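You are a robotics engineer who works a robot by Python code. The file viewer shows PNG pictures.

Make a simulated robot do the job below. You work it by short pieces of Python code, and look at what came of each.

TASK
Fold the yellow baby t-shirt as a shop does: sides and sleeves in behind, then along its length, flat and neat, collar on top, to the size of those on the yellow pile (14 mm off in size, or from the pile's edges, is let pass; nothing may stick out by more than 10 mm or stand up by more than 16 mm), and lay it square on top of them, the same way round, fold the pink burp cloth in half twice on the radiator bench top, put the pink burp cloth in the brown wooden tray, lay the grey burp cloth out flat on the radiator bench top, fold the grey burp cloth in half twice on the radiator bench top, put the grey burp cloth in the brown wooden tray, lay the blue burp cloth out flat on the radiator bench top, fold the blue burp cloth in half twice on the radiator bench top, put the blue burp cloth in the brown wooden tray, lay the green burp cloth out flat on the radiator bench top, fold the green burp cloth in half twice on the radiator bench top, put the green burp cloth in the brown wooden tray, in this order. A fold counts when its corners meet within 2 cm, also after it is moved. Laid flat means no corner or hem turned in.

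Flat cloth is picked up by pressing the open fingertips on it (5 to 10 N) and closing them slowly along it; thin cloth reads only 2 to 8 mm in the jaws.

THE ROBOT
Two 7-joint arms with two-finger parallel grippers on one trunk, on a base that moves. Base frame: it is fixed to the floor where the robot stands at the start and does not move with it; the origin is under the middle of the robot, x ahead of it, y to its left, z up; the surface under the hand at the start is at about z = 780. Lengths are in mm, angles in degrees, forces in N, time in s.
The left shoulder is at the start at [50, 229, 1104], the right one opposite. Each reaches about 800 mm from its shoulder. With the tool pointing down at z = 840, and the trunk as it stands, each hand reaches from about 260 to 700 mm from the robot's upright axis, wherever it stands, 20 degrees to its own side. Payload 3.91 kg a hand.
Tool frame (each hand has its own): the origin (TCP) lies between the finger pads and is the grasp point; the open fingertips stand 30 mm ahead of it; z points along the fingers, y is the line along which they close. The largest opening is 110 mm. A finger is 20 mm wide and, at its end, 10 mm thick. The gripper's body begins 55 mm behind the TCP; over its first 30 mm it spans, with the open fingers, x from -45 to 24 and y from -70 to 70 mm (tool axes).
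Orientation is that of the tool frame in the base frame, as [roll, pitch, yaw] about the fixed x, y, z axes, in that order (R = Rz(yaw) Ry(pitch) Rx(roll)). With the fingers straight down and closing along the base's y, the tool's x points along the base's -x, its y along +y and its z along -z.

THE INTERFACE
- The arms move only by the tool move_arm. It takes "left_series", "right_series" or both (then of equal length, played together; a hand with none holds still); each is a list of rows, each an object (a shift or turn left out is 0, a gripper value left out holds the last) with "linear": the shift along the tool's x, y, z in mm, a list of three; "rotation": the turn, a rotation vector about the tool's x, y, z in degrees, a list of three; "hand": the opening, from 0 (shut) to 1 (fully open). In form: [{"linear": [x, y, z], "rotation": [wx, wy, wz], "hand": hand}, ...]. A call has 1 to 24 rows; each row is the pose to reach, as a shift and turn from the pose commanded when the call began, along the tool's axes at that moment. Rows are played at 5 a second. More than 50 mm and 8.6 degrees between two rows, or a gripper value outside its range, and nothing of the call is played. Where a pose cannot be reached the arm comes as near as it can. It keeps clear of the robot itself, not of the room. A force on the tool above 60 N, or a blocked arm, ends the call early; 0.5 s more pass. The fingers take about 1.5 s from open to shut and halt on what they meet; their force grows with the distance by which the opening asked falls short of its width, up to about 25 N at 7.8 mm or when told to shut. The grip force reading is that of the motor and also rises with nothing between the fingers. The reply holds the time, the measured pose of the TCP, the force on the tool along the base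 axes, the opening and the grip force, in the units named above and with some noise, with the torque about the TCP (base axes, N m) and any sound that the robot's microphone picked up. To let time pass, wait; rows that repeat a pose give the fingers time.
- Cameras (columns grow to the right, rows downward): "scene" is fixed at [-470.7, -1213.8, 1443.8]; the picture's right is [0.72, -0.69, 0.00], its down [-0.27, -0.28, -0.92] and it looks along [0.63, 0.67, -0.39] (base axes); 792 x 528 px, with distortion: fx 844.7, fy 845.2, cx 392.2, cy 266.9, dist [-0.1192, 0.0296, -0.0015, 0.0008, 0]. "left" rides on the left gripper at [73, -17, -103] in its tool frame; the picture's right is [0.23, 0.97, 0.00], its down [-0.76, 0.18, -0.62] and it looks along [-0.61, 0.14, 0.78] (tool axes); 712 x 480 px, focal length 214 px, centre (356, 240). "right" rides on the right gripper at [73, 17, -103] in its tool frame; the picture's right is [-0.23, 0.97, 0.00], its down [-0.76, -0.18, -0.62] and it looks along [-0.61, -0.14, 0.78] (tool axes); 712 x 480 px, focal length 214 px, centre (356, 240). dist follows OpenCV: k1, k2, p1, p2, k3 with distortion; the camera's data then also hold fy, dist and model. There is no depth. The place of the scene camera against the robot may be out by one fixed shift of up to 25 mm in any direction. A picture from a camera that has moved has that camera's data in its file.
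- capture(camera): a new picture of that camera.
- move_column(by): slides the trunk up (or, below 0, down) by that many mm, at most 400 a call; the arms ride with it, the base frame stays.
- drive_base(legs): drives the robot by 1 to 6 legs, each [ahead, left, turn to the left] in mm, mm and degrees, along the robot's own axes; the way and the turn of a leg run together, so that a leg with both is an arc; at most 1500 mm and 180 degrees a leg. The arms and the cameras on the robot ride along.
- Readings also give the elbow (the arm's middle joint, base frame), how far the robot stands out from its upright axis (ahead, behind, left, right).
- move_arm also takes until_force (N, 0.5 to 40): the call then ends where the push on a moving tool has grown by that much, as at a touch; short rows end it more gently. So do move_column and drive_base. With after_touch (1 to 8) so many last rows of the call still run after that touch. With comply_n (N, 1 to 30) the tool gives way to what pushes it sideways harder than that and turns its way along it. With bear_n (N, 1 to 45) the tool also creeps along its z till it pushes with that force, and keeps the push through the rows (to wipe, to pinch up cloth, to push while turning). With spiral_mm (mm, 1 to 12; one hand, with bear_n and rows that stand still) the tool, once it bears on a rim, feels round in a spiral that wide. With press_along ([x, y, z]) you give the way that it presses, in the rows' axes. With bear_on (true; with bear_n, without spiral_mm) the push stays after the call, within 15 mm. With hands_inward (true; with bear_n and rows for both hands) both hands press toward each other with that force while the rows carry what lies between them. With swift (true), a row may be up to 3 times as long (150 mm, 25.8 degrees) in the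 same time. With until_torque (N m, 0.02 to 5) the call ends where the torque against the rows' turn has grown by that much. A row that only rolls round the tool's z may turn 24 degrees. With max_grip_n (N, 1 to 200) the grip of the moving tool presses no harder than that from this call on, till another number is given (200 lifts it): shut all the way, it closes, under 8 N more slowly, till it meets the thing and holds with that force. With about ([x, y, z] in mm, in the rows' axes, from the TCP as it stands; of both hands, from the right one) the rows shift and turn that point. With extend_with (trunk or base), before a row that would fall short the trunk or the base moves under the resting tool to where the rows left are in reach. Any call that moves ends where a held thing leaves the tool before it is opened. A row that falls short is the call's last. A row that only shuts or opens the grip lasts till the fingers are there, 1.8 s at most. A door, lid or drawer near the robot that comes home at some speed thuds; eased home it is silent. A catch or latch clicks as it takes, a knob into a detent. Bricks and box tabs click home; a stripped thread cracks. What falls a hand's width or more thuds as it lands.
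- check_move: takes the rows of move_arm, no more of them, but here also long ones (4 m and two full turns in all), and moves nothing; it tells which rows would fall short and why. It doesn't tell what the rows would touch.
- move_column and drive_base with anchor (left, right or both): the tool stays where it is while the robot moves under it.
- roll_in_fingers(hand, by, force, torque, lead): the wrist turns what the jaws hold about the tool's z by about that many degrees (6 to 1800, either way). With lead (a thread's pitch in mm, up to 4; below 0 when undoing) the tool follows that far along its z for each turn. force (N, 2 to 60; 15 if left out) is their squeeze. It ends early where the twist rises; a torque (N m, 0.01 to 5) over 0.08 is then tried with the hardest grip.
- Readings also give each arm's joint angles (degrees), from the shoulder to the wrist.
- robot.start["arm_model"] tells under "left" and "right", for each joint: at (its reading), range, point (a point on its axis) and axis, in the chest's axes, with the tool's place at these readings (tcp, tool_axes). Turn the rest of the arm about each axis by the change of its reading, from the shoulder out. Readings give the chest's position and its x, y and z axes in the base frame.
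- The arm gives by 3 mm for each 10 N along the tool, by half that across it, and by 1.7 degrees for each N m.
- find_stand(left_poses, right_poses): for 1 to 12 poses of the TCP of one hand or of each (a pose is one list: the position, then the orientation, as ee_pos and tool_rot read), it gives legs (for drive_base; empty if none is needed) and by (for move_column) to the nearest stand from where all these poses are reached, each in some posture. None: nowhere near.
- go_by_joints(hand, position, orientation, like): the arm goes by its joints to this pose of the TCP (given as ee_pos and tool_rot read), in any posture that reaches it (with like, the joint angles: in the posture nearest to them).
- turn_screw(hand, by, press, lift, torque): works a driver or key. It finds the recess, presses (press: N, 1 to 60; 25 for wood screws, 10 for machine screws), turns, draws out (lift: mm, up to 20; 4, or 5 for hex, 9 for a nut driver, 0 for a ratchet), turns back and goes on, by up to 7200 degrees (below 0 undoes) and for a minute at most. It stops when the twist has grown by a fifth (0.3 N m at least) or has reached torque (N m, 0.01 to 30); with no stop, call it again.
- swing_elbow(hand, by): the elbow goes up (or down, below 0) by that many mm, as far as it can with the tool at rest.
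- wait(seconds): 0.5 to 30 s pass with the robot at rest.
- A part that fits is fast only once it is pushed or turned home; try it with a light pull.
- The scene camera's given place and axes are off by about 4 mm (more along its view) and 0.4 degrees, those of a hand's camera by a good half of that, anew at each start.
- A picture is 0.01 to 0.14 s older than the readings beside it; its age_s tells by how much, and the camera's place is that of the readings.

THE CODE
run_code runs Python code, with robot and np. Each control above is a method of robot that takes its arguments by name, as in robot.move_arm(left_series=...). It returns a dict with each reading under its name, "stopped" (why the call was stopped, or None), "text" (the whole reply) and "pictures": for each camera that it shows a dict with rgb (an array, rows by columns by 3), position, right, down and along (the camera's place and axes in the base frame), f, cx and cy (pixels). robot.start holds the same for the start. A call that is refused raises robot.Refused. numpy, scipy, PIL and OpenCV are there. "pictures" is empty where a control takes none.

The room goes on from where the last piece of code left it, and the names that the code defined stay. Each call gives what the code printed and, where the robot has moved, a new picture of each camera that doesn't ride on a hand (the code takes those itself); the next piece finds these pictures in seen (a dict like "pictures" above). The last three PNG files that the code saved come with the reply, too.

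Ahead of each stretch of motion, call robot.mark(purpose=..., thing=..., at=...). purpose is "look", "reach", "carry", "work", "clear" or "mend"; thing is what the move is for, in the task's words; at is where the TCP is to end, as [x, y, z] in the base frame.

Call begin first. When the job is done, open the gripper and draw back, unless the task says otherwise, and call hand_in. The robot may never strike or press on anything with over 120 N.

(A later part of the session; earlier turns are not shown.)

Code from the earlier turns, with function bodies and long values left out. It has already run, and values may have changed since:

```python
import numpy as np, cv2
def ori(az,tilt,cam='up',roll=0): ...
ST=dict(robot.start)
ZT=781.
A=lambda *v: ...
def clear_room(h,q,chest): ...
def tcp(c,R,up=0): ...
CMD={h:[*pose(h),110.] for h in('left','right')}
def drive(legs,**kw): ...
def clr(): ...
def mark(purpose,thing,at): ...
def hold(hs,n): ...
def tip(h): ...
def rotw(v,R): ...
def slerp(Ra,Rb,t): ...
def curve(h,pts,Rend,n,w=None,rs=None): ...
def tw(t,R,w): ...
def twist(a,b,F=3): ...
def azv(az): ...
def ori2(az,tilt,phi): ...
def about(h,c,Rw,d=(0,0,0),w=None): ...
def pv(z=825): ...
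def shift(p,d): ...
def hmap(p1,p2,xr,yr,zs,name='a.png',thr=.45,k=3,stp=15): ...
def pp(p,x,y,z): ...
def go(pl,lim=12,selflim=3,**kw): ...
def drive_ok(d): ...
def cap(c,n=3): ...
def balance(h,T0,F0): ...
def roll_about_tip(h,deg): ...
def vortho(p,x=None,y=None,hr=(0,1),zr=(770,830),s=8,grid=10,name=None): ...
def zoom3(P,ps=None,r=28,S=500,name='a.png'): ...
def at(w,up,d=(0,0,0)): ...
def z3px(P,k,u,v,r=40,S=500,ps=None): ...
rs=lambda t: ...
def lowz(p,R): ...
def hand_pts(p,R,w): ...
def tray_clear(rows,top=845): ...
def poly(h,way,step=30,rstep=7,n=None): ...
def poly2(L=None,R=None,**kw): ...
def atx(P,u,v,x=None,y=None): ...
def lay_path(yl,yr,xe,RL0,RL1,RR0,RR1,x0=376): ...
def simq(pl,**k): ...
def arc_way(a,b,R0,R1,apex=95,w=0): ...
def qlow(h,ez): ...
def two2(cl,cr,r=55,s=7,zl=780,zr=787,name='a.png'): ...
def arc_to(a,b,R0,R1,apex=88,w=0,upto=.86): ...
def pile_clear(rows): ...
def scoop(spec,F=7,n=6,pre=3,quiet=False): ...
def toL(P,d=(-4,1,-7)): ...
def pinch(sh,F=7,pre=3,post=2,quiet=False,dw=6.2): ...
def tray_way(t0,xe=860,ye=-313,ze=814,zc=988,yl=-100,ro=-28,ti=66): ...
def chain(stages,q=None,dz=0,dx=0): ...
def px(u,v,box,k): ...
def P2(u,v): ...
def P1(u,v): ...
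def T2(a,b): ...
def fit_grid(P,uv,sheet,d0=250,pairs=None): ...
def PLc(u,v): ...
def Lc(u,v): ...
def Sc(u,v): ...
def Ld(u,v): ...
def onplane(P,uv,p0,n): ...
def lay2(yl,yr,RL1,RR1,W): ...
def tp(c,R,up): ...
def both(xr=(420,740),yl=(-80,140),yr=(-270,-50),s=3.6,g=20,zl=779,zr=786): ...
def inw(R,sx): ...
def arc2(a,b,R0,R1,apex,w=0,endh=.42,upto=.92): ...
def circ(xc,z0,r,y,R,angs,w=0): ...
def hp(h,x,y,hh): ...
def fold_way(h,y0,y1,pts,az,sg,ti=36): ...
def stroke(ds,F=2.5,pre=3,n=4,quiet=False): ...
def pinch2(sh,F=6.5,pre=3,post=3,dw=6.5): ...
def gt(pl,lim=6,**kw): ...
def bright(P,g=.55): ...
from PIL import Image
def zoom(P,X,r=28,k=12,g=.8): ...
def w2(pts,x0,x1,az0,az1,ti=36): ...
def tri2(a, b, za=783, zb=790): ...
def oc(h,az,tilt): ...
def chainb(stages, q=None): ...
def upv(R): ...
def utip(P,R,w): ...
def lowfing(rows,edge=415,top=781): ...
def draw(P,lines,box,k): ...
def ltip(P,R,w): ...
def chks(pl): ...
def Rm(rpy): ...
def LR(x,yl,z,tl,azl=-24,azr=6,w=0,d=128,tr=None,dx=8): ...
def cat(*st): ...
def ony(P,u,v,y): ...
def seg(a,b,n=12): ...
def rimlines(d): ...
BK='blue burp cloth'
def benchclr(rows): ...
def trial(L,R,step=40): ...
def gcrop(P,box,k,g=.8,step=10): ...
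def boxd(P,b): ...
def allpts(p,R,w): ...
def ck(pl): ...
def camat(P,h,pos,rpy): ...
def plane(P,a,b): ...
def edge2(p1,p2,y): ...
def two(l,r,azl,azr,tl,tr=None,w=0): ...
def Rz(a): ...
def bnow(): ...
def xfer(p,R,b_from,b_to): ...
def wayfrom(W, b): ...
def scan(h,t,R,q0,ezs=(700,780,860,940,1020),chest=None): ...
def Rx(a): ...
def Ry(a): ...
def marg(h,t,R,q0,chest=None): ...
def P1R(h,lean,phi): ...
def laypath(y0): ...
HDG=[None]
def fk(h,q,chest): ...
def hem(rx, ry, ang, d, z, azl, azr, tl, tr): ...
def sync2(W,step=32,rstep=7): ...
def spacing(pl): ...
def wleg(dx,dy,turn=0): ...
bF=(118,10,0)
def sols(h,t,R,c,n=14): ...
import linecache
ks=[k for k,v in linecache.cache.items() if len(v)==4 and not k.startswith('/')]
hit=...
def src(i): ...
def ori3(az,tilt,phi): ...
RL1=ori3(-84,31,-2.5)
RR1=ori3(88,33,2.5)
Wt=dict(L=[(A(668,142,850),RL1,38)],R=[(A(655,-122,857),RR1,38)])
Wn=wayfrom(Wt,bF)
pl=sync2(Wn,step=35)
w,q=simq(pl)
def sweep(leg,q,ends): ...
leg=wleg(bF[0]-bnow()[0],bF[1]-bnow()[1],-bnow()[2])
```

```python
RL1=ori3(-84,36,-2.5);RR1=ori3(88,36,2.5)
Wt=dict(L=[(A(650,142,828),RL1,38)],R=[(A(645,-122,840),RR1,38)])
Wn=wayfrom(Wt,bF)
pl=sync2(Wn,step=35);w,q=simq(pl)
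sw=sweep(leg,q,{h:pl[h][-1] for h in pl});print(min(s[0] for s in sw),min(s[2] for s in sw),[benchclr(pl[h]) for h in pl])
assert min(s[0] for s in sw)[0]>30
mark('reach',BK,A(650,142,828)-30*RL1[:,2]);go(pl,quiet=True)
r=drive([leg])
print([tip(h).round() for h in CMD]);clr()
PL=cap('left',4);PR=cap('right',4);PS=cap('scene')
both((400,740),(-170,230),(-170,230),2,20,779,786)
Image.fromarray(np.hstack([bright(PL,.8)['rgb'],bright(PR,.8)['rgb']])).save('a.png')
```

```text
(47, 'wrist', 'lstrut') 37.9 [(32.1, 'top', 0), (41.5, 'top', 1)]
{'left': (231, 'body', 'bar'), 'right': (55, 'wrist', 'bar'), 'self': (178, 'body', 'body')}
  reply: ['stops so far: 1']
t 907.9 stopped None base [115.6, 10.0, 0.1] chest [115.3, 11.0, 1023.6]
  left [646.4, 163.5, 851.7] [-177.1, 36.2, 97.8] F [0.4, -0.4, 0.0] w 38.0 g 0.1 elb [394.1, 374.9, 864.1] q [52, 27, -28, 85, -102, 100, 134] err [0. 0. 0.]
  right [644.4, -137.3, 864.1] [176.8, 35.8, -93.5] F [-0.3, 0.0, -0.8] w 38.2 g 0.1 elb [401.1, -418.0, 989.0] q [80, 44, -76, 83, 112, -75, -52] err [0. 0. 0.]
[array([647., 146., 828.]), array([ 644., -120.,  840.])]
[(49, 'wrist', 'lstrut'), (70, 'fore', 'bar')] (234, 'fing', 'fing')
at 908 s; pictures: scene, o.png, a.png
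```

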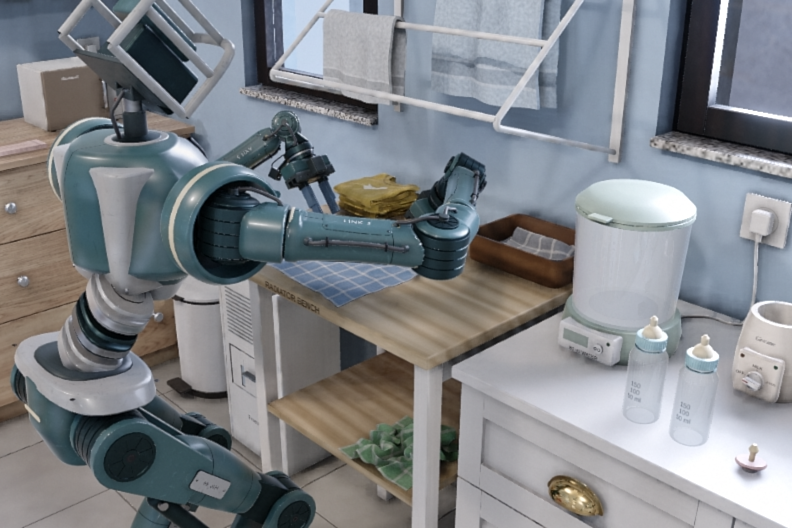

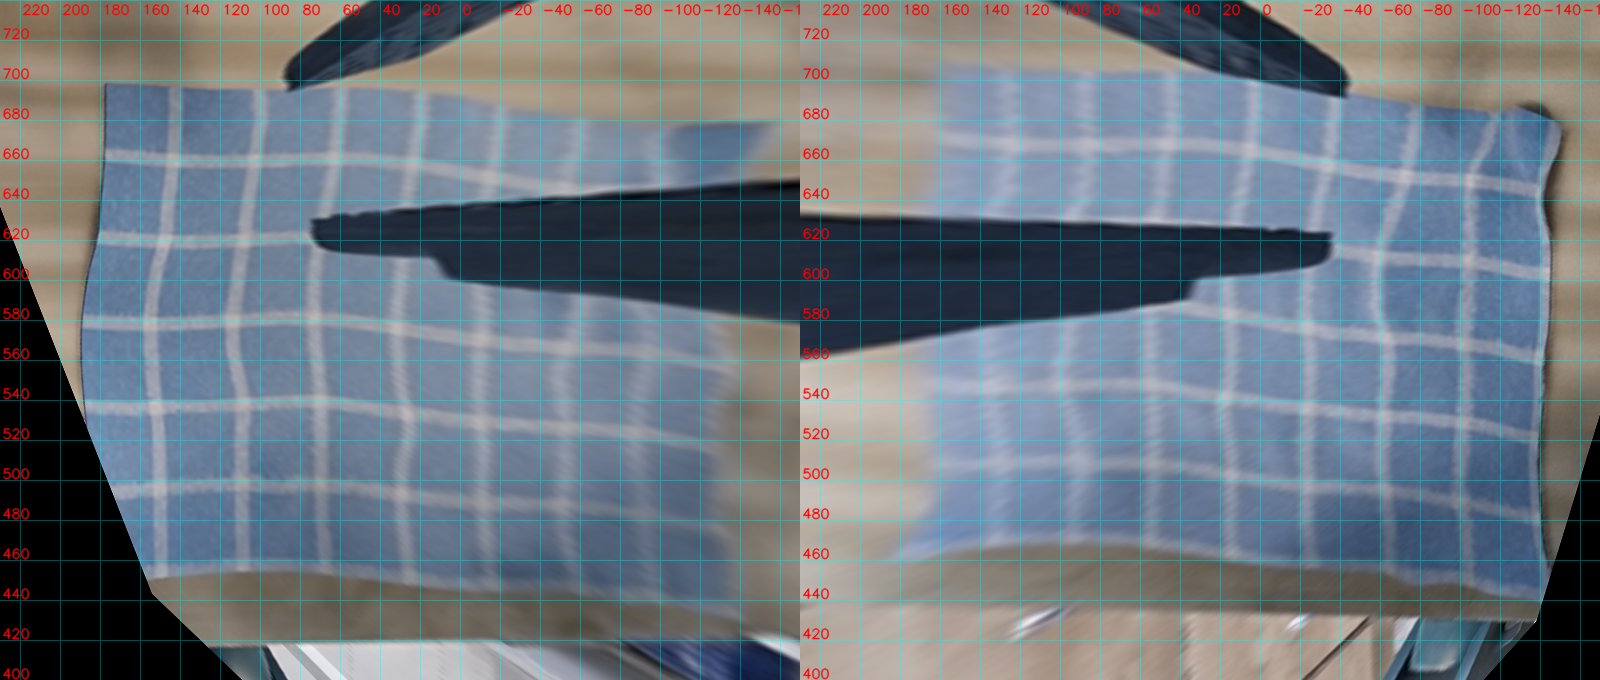

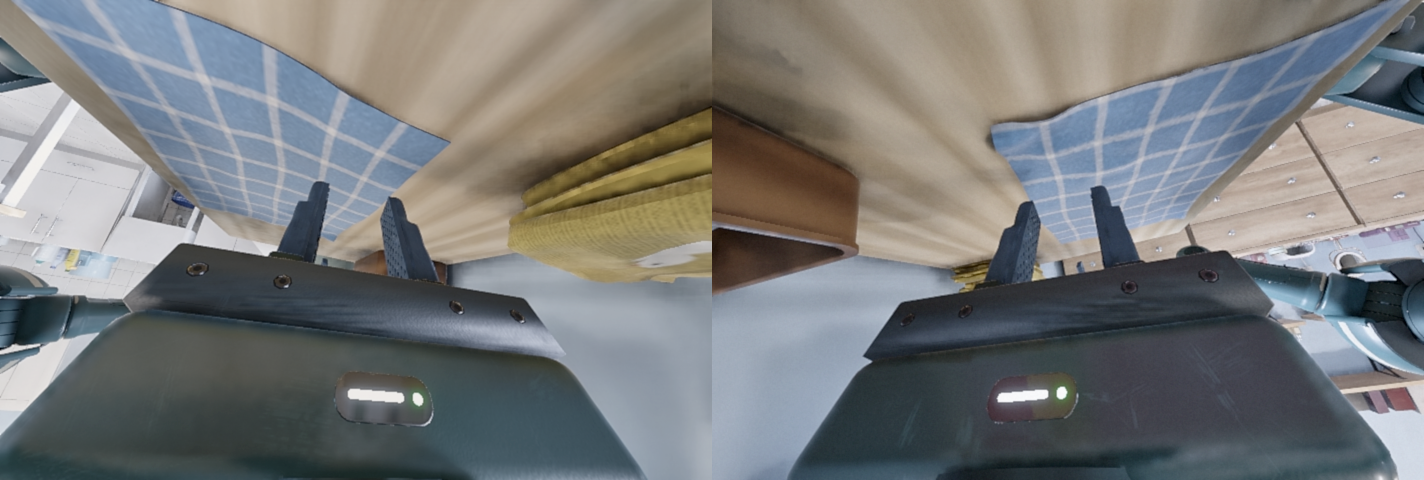

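```python
print(ZT)
RL1=ori3(-86,36,-2.5);RR1=ori3(87,36,2.5)
cL=(685,157);cR=(669,-127)
mark('reach',BK,tcp(cL,RL1,-1))
pl=poly2(L=[(tp((680,155),RL1,24),RL1,38),(tp(cL,RL1,9),RL1,38),(tp(cL,RL1,2),RL1,38)],R=[(tp((665,-126),RR1,34),RR1,38),(tp(cR,RR1,19),RR1,38),(tp(cR,RR1,11),RR1,38)],step=14)
print([pile_clear(pl['left']),tray_clear(pl['right'])],[round(lowz(*pl[h][-1][:2]),1) for h in pl])
go(pl,quiet=True);print(ST['left_ft_force'],ST['right_ft_force'])
PL=cap('left',3);PR=cap('right',3)
both((620,730),(110,200),(-170,-80),8,10,779,786)
```

```text
781.0
[np.float64(16.4), (np.float64(46.0), 4, [738.0, -194.0, 848.0])] [np.float64(839.3), np.float64(848.3)]
{'left': (49, 'wrist', 'lstrut'), 'right': (77, 'fore', 'bar'), 'self': (234, 'fing', 'fing')}
  reply: ['stops so far: 1']
[0.4, -0.4, 0.1] [-0.5, -0.2, -0.7]
at 910 s; pictures: scene, o.png
```

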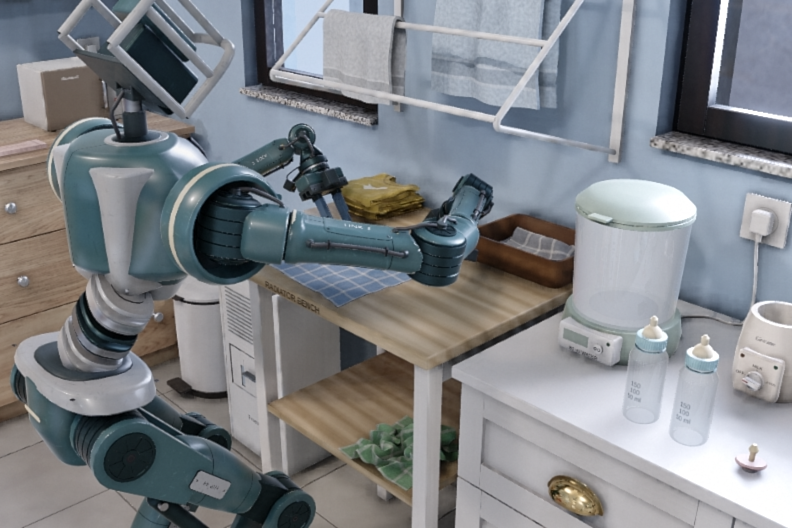

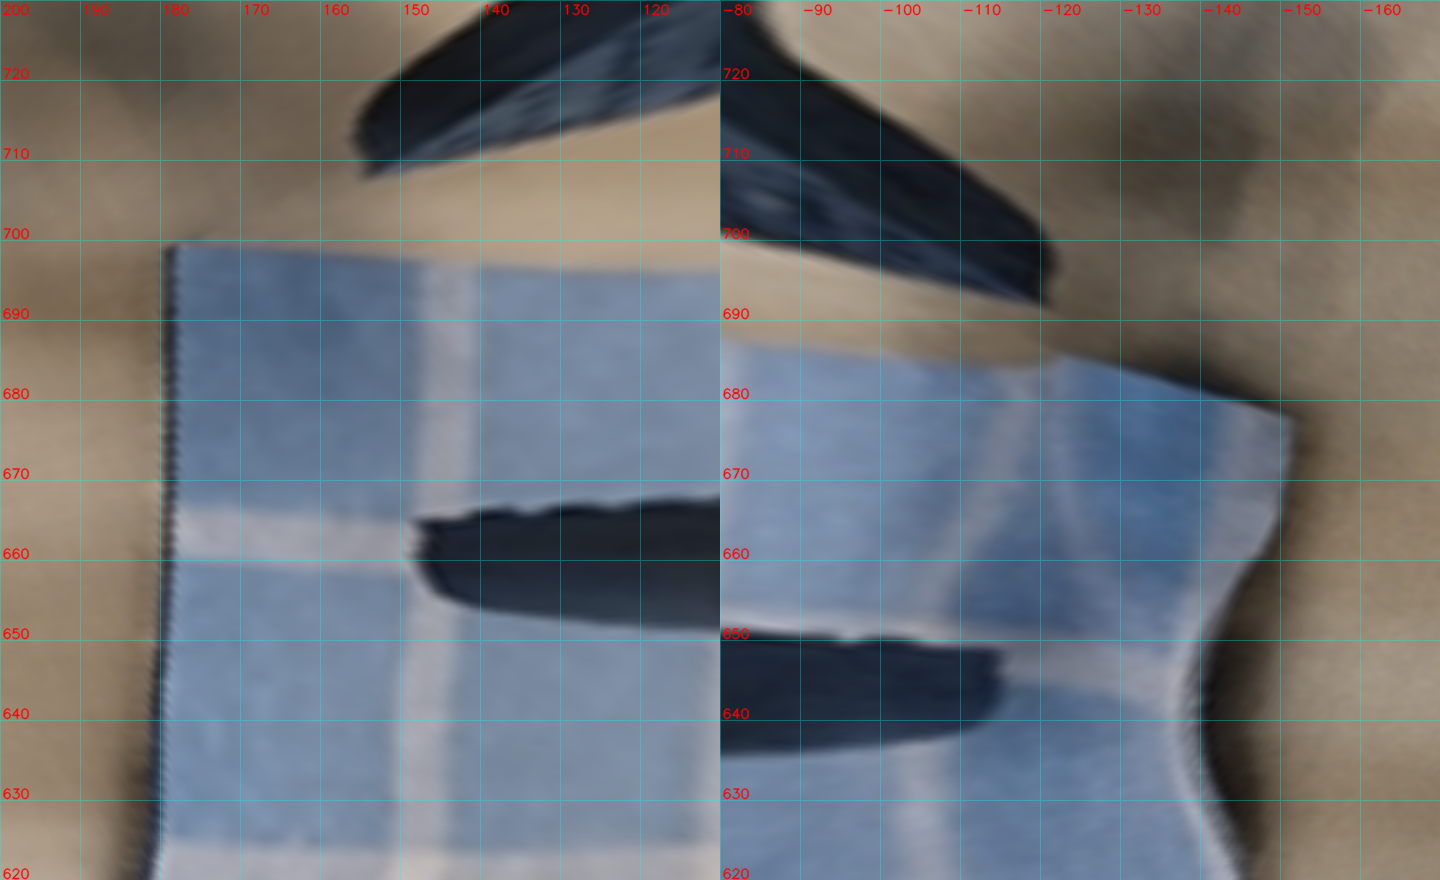

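```python
mark('reach',BK,tcp((670,156),RL1,-3))
pinch2({'left':A(-15,-1,0),'right':A(-15,0.5,0)},F=6.5,pre=4,post=4)
PL=cap('left',3);PR=cap('right',3)
Image.fromarray(np.hstack([zoom(PL,tip('left'),60,6),zoom(PR,tip('right'),60,6)])).save('o.png');print(tip('left'),tip('right'))
```

```text
reply: ['stops so far: 1']
left contact z 775.4 w 
right contact z 785.6 w 
t 913.1 stopped None base [115.3, 9.7, 0.1] chest [114.2, 10.6, 1023.6]
  left [669.9, 166.0, 804.3] [-177.4, 36.3, 95.9] F [2.1, -0.3, 6.5] w 3.0 g 7.1 elb [395.9, 365.0, 860.1] q [52, 26, -30, 74, -104, 95, 123] err [0. 0. 0.]
  right [654.7, -137.7, 814.4] [177.2, 36.5, -94.8] F [1.4, 0.2, 6.4] w 2.5 g 25.1 elb [401.1, -411.9, 964.1] q [75, 42, -76, 80, 109, -70, -55] err [0. 0. 0.]
[670.37007597 148.21198164 780.14704094] [ 654.73106855 -119.8165003   790.31308502]
at 913 s; pictures: scene, o.png
```

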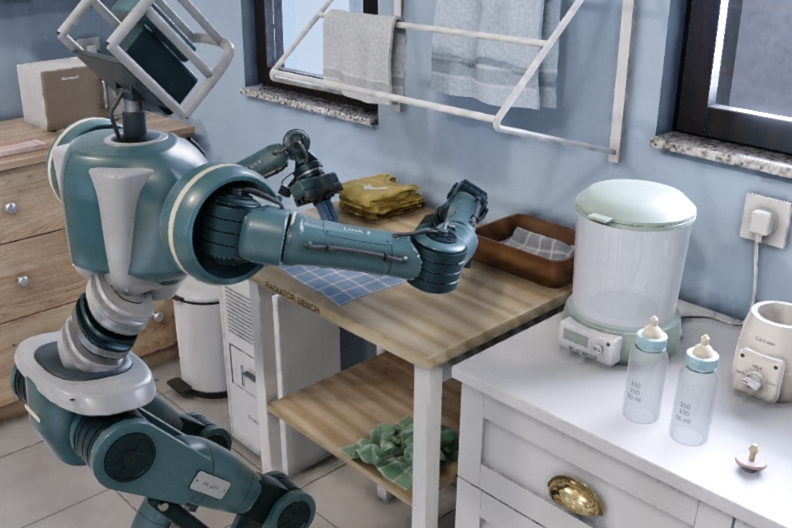

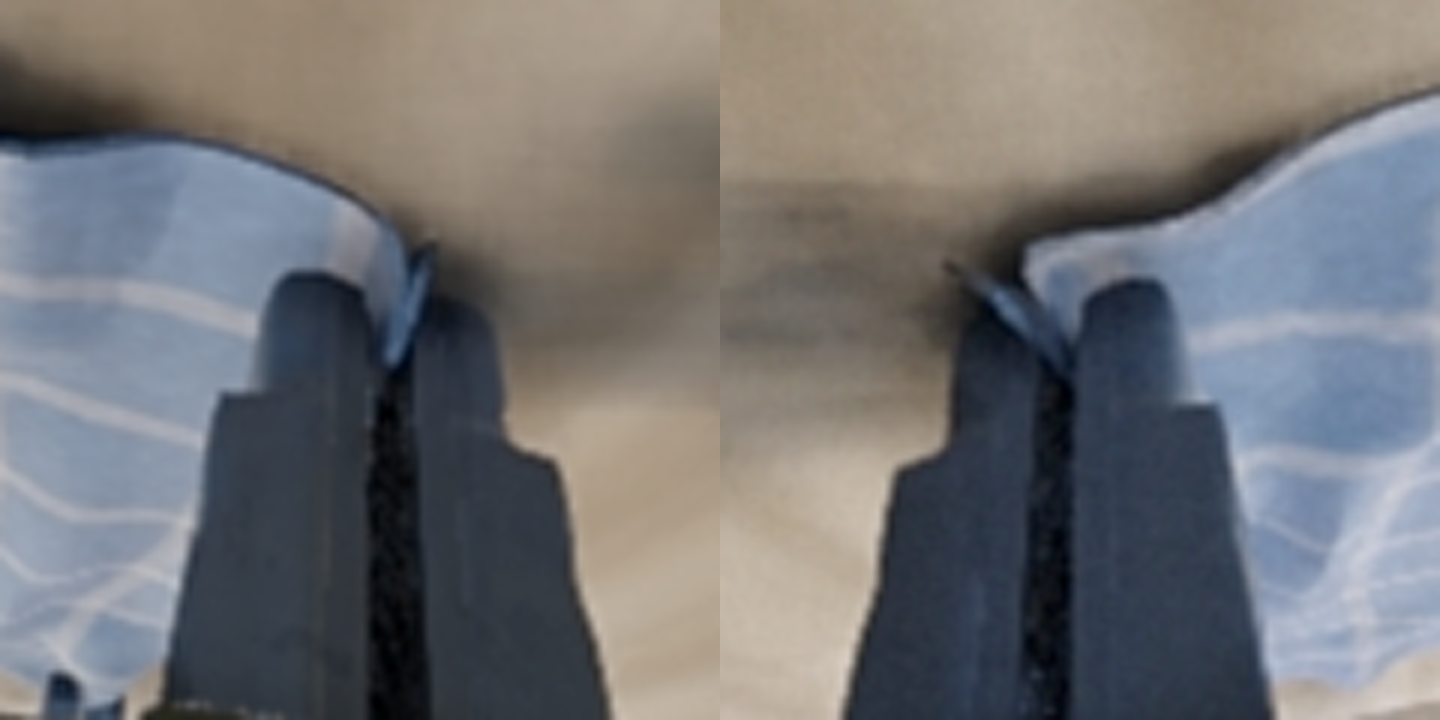

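```python
def fway(h,y0,y1,pts,az,sg,ti=36):
    x0,x1=pts[0][0],pts[-1][0]
    return [(hp(h,x,y0+(y1-y0)*(x0-x)/(x0-x1),hh),ori3(az,ti,sg*ro),0) for x,hh,ro in pts]
tl,tr=tip('left'),tip('right')
RLf=ori3(-86,36,7);RRf=ori3(87,36,-7)
W1=dict(L=[(tl+A(0,0,6),RL1,0),(tl+A(-6,0,26),RL1,0),(A(636,150,838),RLf,0)],R=[(tr+A(0,0,6),RR1,0),(tr+A(-6,0,26),RR1,0),(A(622,-118,848),RRf,0)])
WL=fway('left',152,156,[(540,50,12),(511,32,17),(489,17,20),(477,5,20)],-86,1,36)
WR=fway('right',-116,-113,[(530,53,12),(502,35,17),(481,20,20),(469,8,20)],87,-1,36)
q=chainb([W1,dict(base=(-72,0,0)),dict(L=WL,R=WR)])
b=bnow();b2=(b[0]-72,b[1],b[2]);Wn=wayfrom(dict(L=WL,R=WR),b2)
print(ck(sync2(cat(W1,Wn),step=20)))
```

```text
{'left': (50, 'wrist', 'lstrut'), 'lefterr': 0.0, 'right': (56, 'wrist', 'bar'), 'righterr': 0.0, 'self': (236, 'fing', 'fing')} {'left': [48, 31, -27, 95, -104, 96, 131], 'right': [79, 51, -74, 98, 104, -67, -46]} tray [np.float64(292.9), np.float64(66.5)]
base [  42.   11. 1024.] {'left': (53, 'wrist', 'lstrut'), 'right': (55, 'wrist', 'bar')} {'left': [564.0, 150.0, 838.0], 'right': [550.0, -118.0, 848.0]}
{'left': (98, 'wrist', 'lstrut'), 'lefterr': 0.0, 'right': (102, 'wrist', 'bar'), 'righterr': 0.0, 'self': (236, 'fing', 'fing')} {'left': [22, 42, -19, 123, -112, 81, 131], 'right': [69, 65, -79, 126, 80, -49, -34]} tray [np.float64(363.5), np.float64(214.0)]
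every row is in reach
at 913 s; pictures: scene
```

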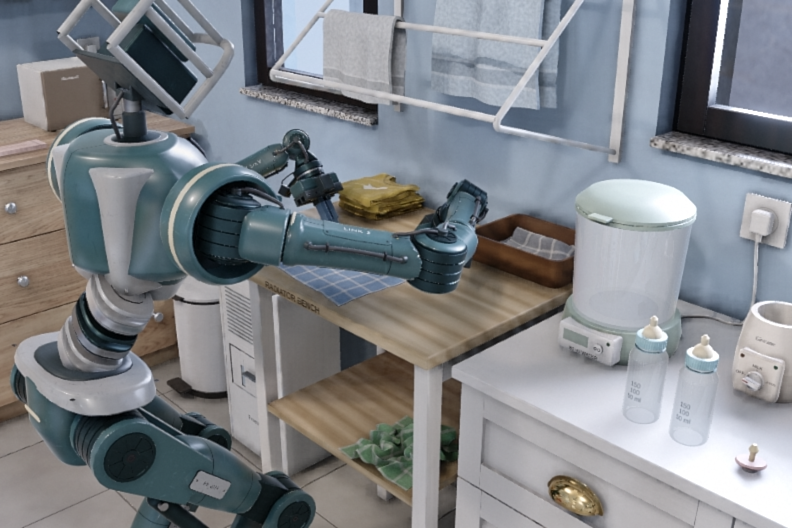

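```python
pl=sync2(W1,step=14)
mark('work',BK,pl['left'][-1][0]+A(-72,0,0));go(pl,quiet=True);print(ST['left_width'],ST['right_width'])
if not ST['stopped'] and min(ST['left_width'],ST['right_width'])>1.2: drive([[-72,0,0]])
PL=cap('left',3);PR=cap('right',3)
Image.fromarray(np.hstack([bright(PL,.8)['rgb'],bright(PR,.8)['rgb']])).save('a.png')
both((400,660),(60,220),(-180,-20),4,10,778,787);print(tip('left'),tip('right'))
```

```text
{'left': (50, 'wrist', 'lstrut'), 'right': (56, 'wrist', 'bar'), 'self': (236, 'fing', 'fing')}
  reply: ['stops so far: 1']
2.8 2.5
t 915.9 stopped None base [45.3, 11.2, 0.3] chest [44.6, 10.0, 1023.6]
  left [561.6, 167.0, 859.0] [171.9, 35.2, 88.8] F [0.1, -0.3, 0.1] w 2.8 g 5.7 elb [306.9, 393.9, 859.9] q [49, 32, -28, 94, -103, 96, 131] err [0. 0. 0.]
  right [546.8, -135.3, 867.9] [-172.0, 35.1, -88.2] F [-0.5, -0.2, -0.6] w 2.5 g 25.3 elb [304.0, -445.9, 985.0] q [78, 51, -74, 98, 103, -67, -46] err [0. 0. 0.]
[565.46756627 149.79478151 834.73021657] [ 550.43656543 -118.09500288  843.59437378]
at 916 s; pictures: scene, a.png, o.png
```

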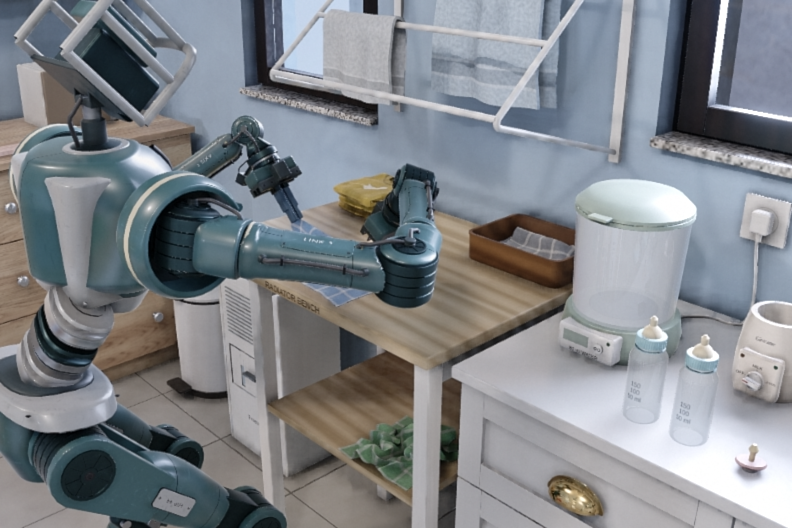

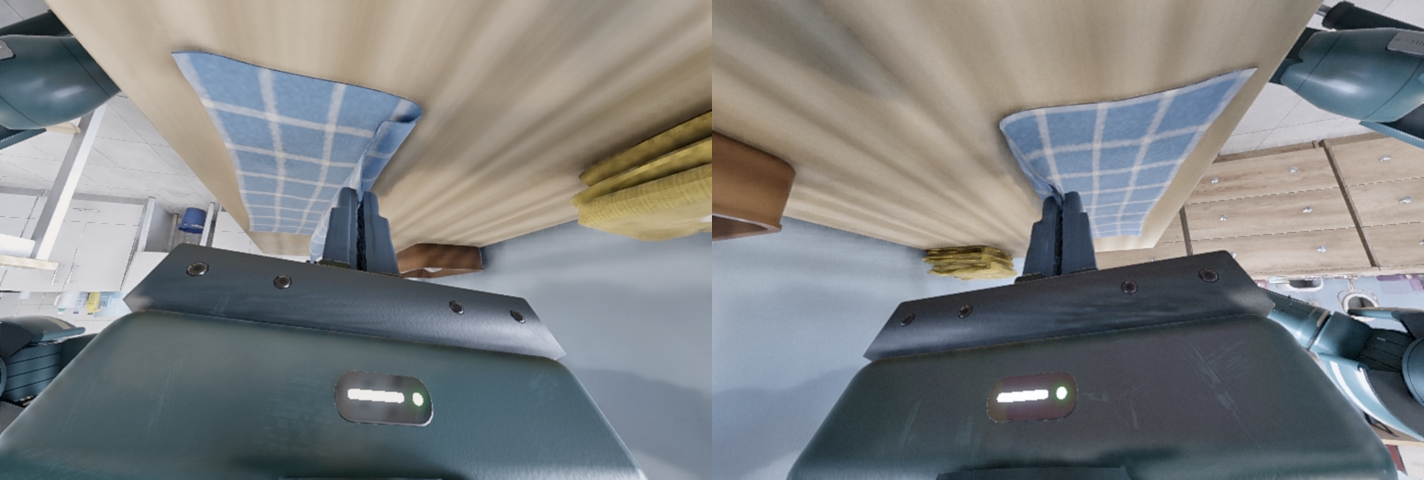

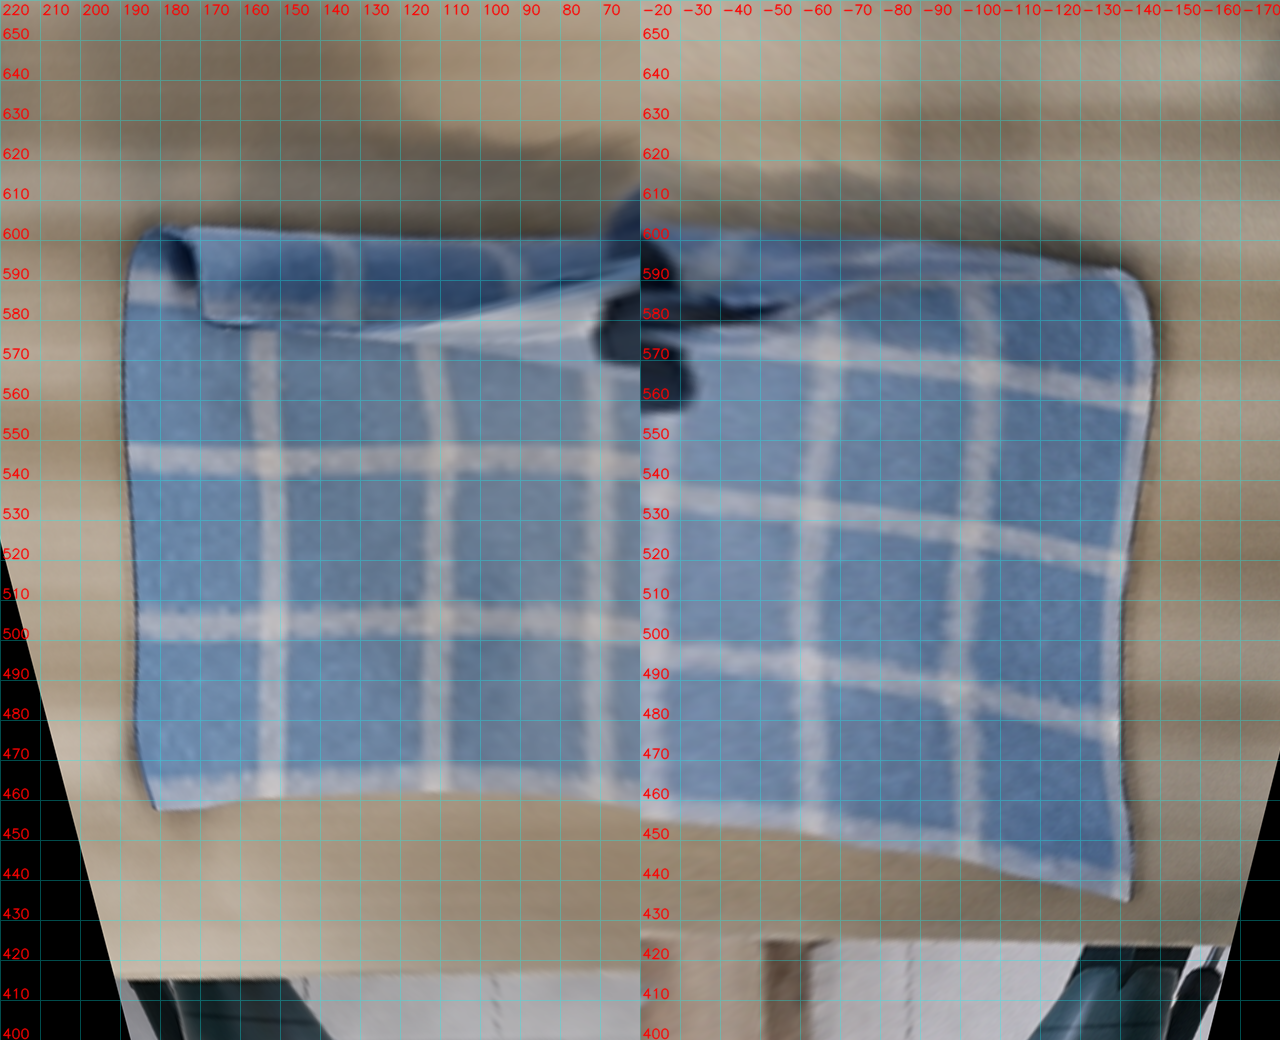

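```python
WL=fway('left',152,156,[(545,46,12),(517,30,17),(497,16,20),(485,6,20)],-86,1,36)
WR=fway('right',-116,-111,[(526,50,12),(496,34,17),(473,19,20),(460,9,20)],87,-1,36)
pl=sync2(dict(L=WL,R=WR),step=16);print([round(lowz(*pl[h][-1][:2]),1) for h in pl],[benchclr(pl[h]) for h in pl])
mark('work',BK,pl['left'][-1][0]);go(pl)
PL=cap('left',3);PR=cap('right',3)
Image.fromarray(np.hstack([gcrop(PL,(220,90,520,290),2.6,.9,20),gcrop(PR,(190,90,490,290),2.6,.9,20)])).save('a.png')
both((400,620),(60,220),(-180,-20),4,10,778,787);print(tip('left'),tip('right'))
```

```text
[np.float64(816.4), np.float64(826.4)] [(0.0, 'top', 6), (7.1, 'top', 6)]
{'left': (85, 'wrist', 'lstrut'), 'right': (90, 'wrist', 'bar'), 'self': (236, 'fing', 'fing')}
  reply: ['stops so far: 1']
t 917.7 stopped None base [45.0, 11.2, 0.3] chest [44.5, 10.0, 1023.6]
  left [475.5, 172.8, 811.6] [156.1, 33.5, 80.0] F [0.0, -0.4, 0.0] w 2.8 g 6.0 elb [205.9, 446.1, 820.9] q [24, 43, -21, 122, -111, 80, 131] err [ 0.  -0.2 -0.2]
  right [450.7, -128.3, 822.0] [-156.1, 33.7, -79.4] F [-0.3, -0.3, -0.7] w 2.5 g 25.2 elb [233.2, -492.0, 971.9] q [68, 66, -77, 128, 78, -49, -32] err [-0.1 -0.1  0.2]
[(186, 'wrist', 'lstrut'), (200, 'wrist', 'bar')] (235, 'fing', 'fing')
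[485. 156. 789.] [ 460. -111.  799.]
at 918 s; pictures: scene, a.png, o.png
```

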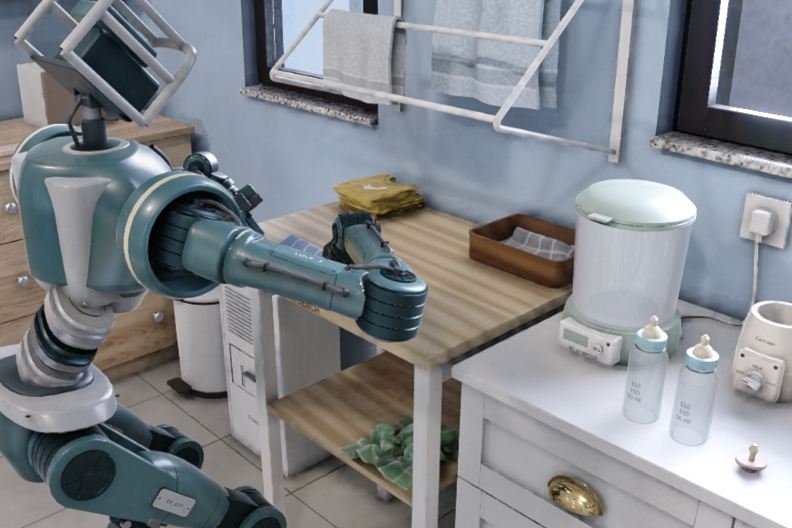

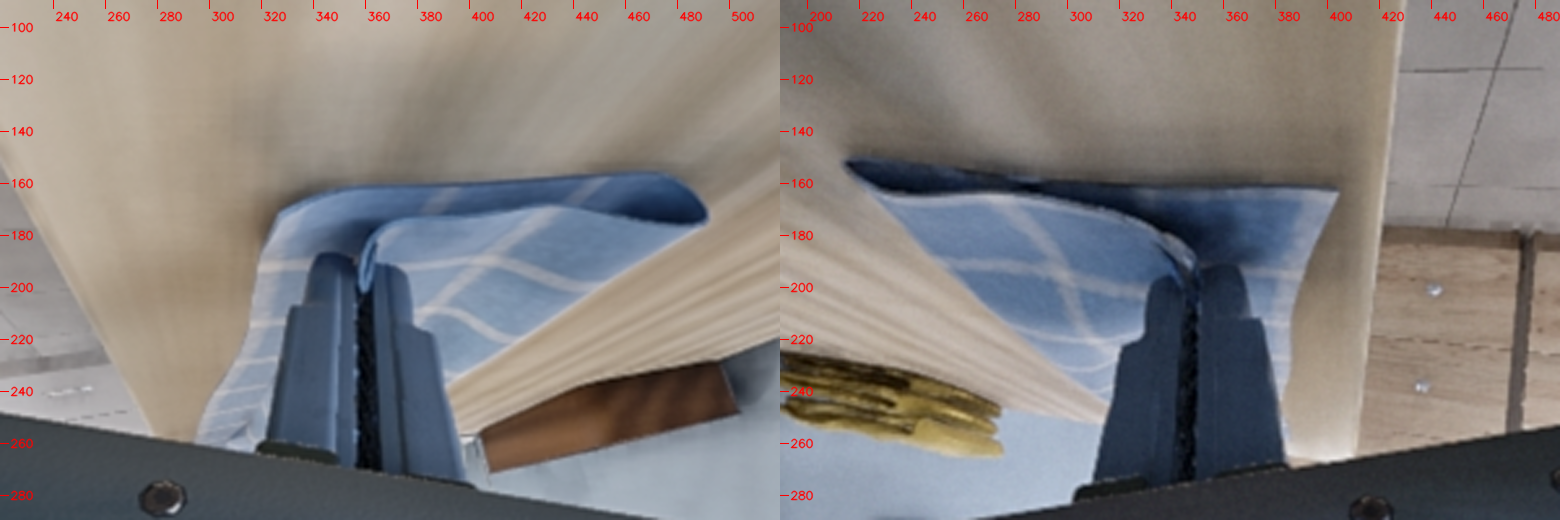

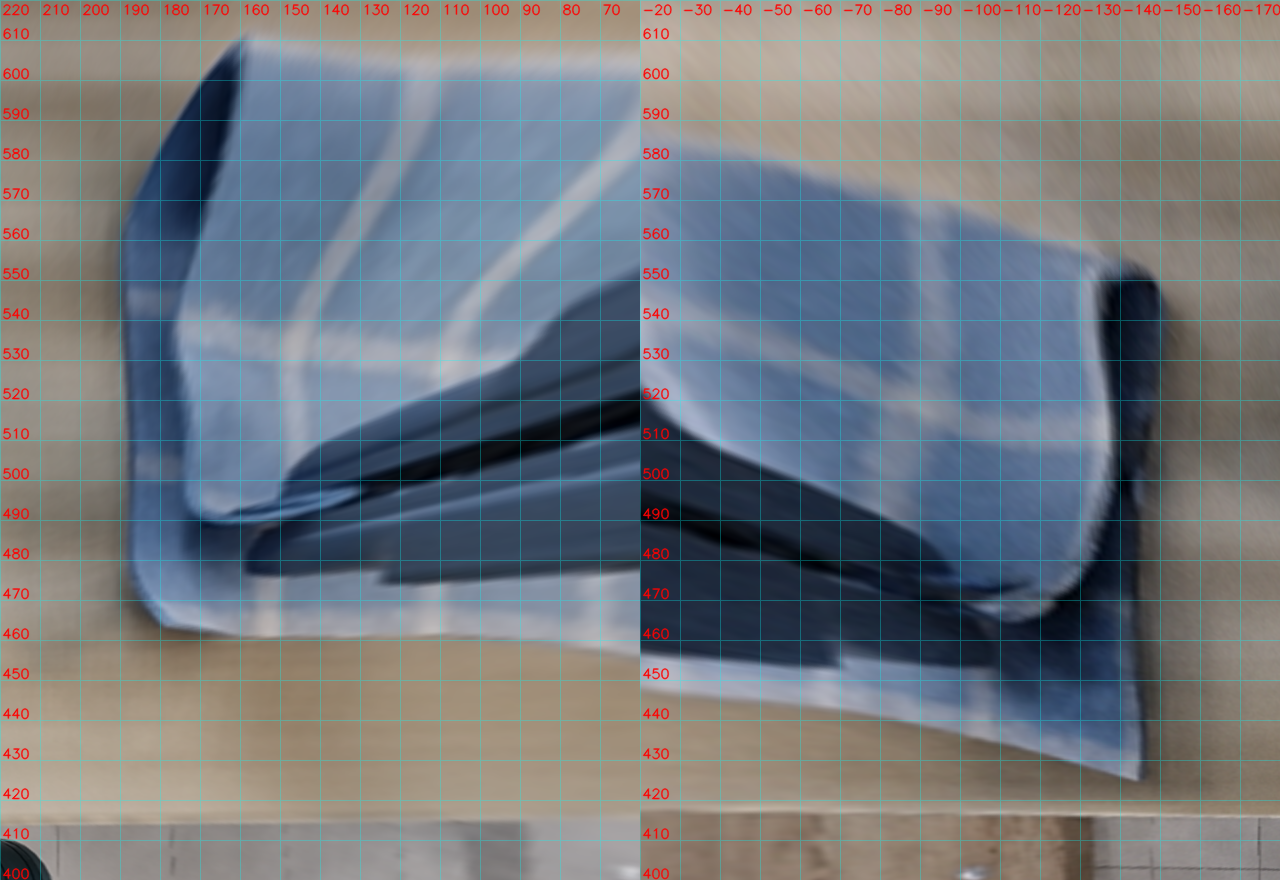

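```python
(pl_,Rl,_),(pr_,Rr,_)=CMD['left'],CMD['right']
rows=lambda p,R,s,e:[(p+A(e*.6,0,0),R,0),(p+A(e-2,0,0),R,0),(p+A(e-6,0,0),R,0),(p+A(e-12,0,2),R,13),(p+A(e-18,0,6),R,24),(p+A(e-24,0,10),R,30),(p+A(e-27,2*s,18),R,30)]
pl={'left':rows(pl_,Rl,1,2),'right':rows(pr_,Rr,-1,-5)}
RLs=ori3(-86,30,6);RRs=ori3(87,30,-6)
sv={h:list(CMD[h]) for h in CMD}
for h in pl: CMD[h]=list(pl[h][-1])
p2=poly2(L=[(A(462,160,828),RLs,30)],R=[(A(436,-116,838),RRs,30)],step=14)
for h in pl: CMD[h]=sv[h];pl[h]+=p2[h]
mark('clear',BK,pl['left'][-1][0]);go(pl)
PL=cap('left',4);PR=cap('right',4)
Image.fromarray(np.hstack([gcrop(PL,(220,50,580,290),2.2,.9,20),gcrop(PR,(130,50,490,290),2.2,.9,20)])).save('a.png')
both((400,620),(40,220),(-180,0),4,10,779,788);print(tip('left'),tip('right'))
```

```text
{'left': (131, 'wrist', 'lstrut'), 'right': (149, 'wrist', 'bar'), 'self': (236, 'fing', 'fing')}
  reply: ['stops so far: 1']
t 920.6 stopped None base [45.0, 11.2, 0.3] chest [44.3, 10.1, 1024.2]
  left [458.0, 175.4, 854.2] [173.1, 30.0, 90.8] F [0.2, -0.5, -0.1] w 29.8 g 0.0 elb [253.0, 440.0, 849.1] q [38, 42, -25, 120, -101, 98, 146] err [-0.2  0.6  0.4]
  right [432.3, -130.9, 863.8] [-173.1, 29.8, -89.5] F [-0.4, -0.3, -0.7] w 30.0 g 0.0 elb [257.9, -481.9, 993.0] q [77, 62, -75, 126, 95, -67, -27] err [-0.2 -0.1 -0. ]
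[(132, 'wrist', 'lstrut'), (149, 'wrist', 'bar')] (244, 'fing', 'fing')
[462. 160. 828.] [ 436. -116.  838.]
at 921 s; pictures: scene, a.png, o.png
```

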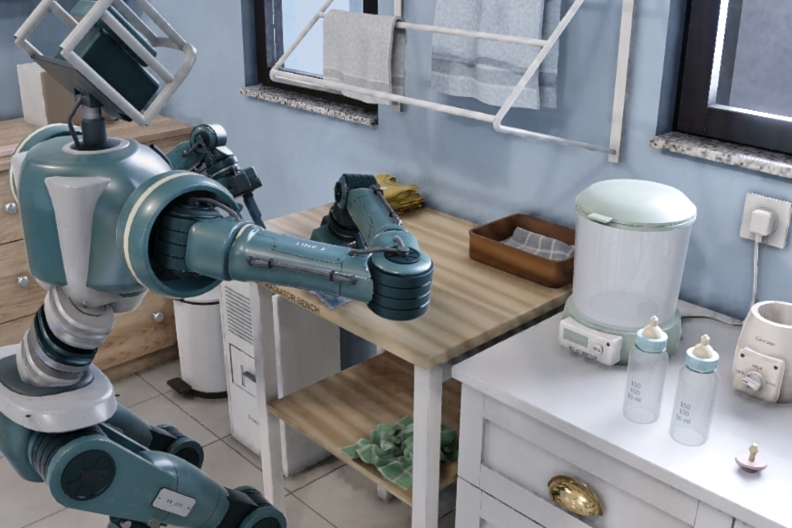

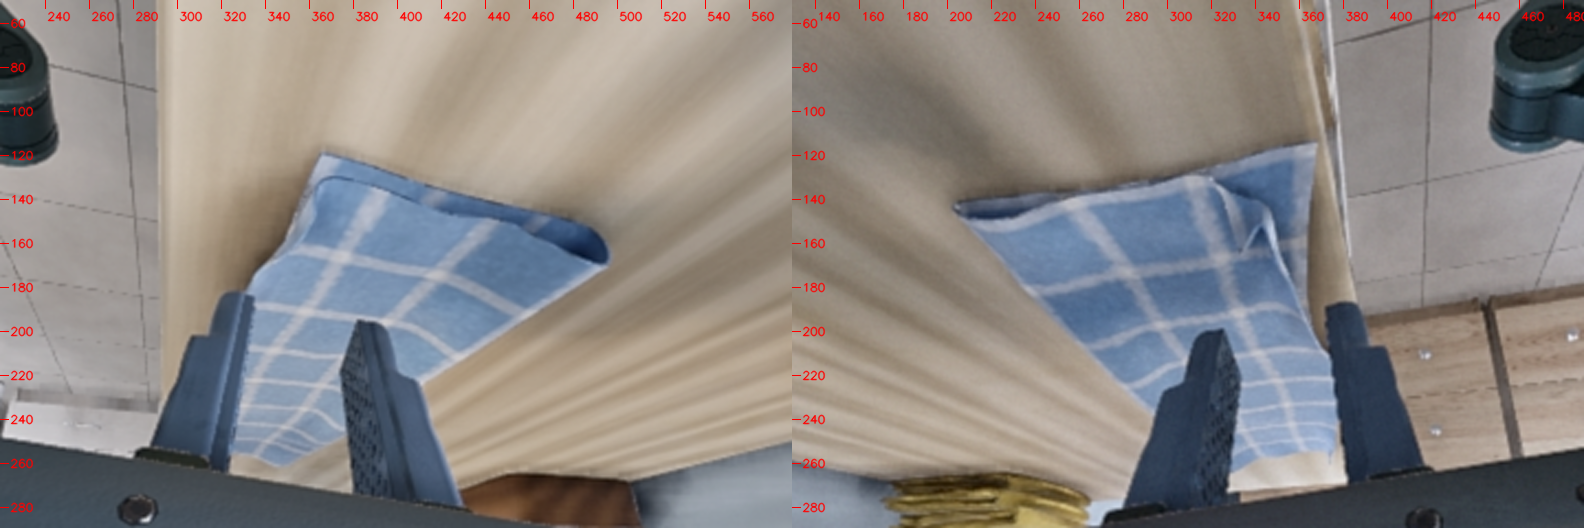

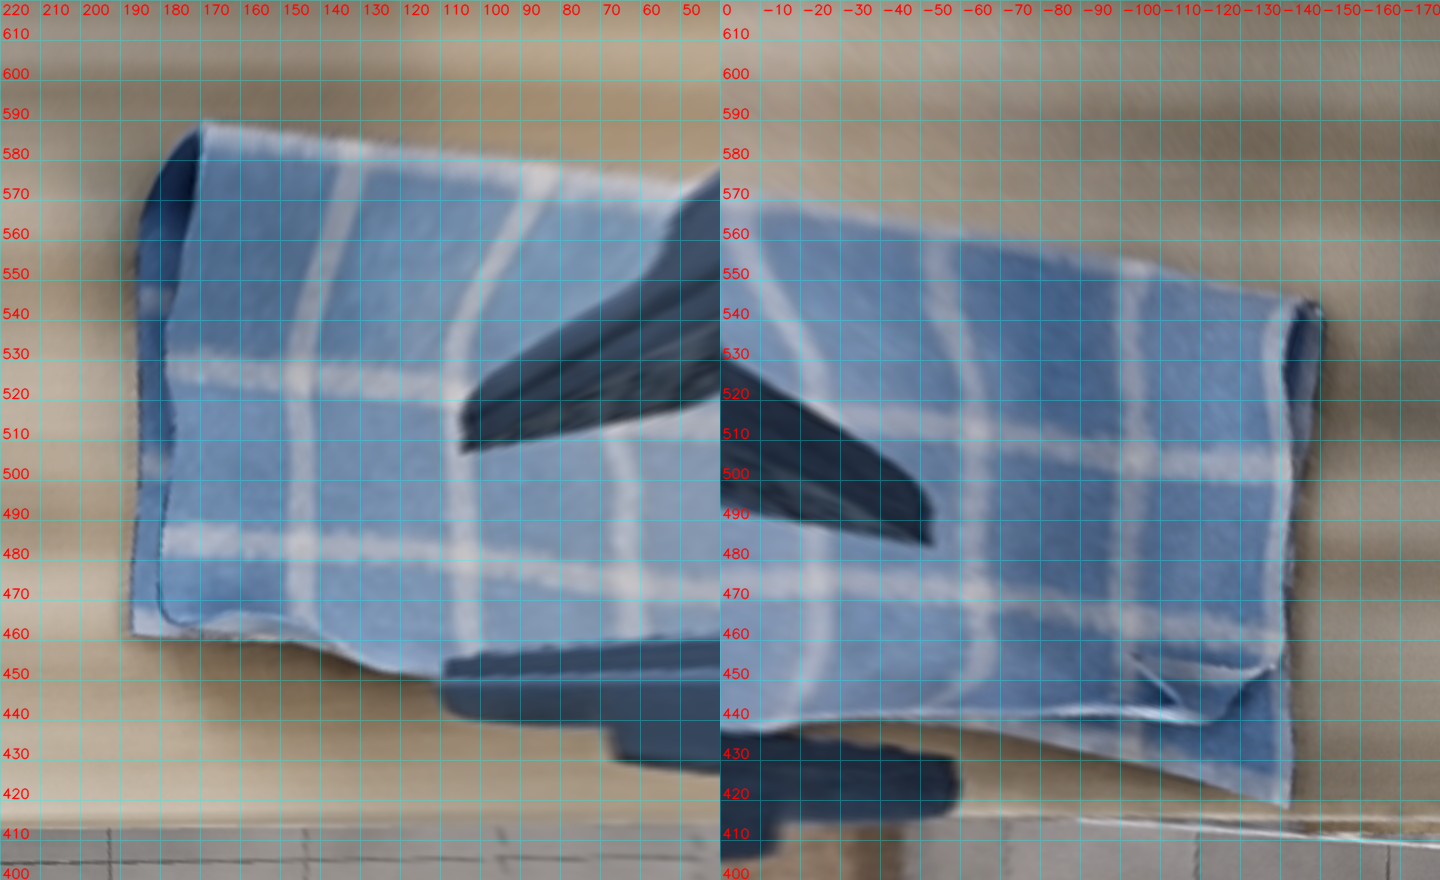

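```python
PS=cap('scene',4)
Image.fromarray(np.vstack([np.hstack([gcrop(PL,(325,110,405,190),9,1.),gcrop(PR,(305,110,385,190),9,1.)]),np.hstack([zoom(PR,(470,165,795),24,15,.9),zoom(PL,(450,-120,790),24,15,.9)])])).save('a.png')
print(PL['position'],PR['position'])
```

```text
[427.9625  287.44875 906.536  ] [ 401.58708 -243.00756  914.22744]
at 921 s; pictures: a.png
```

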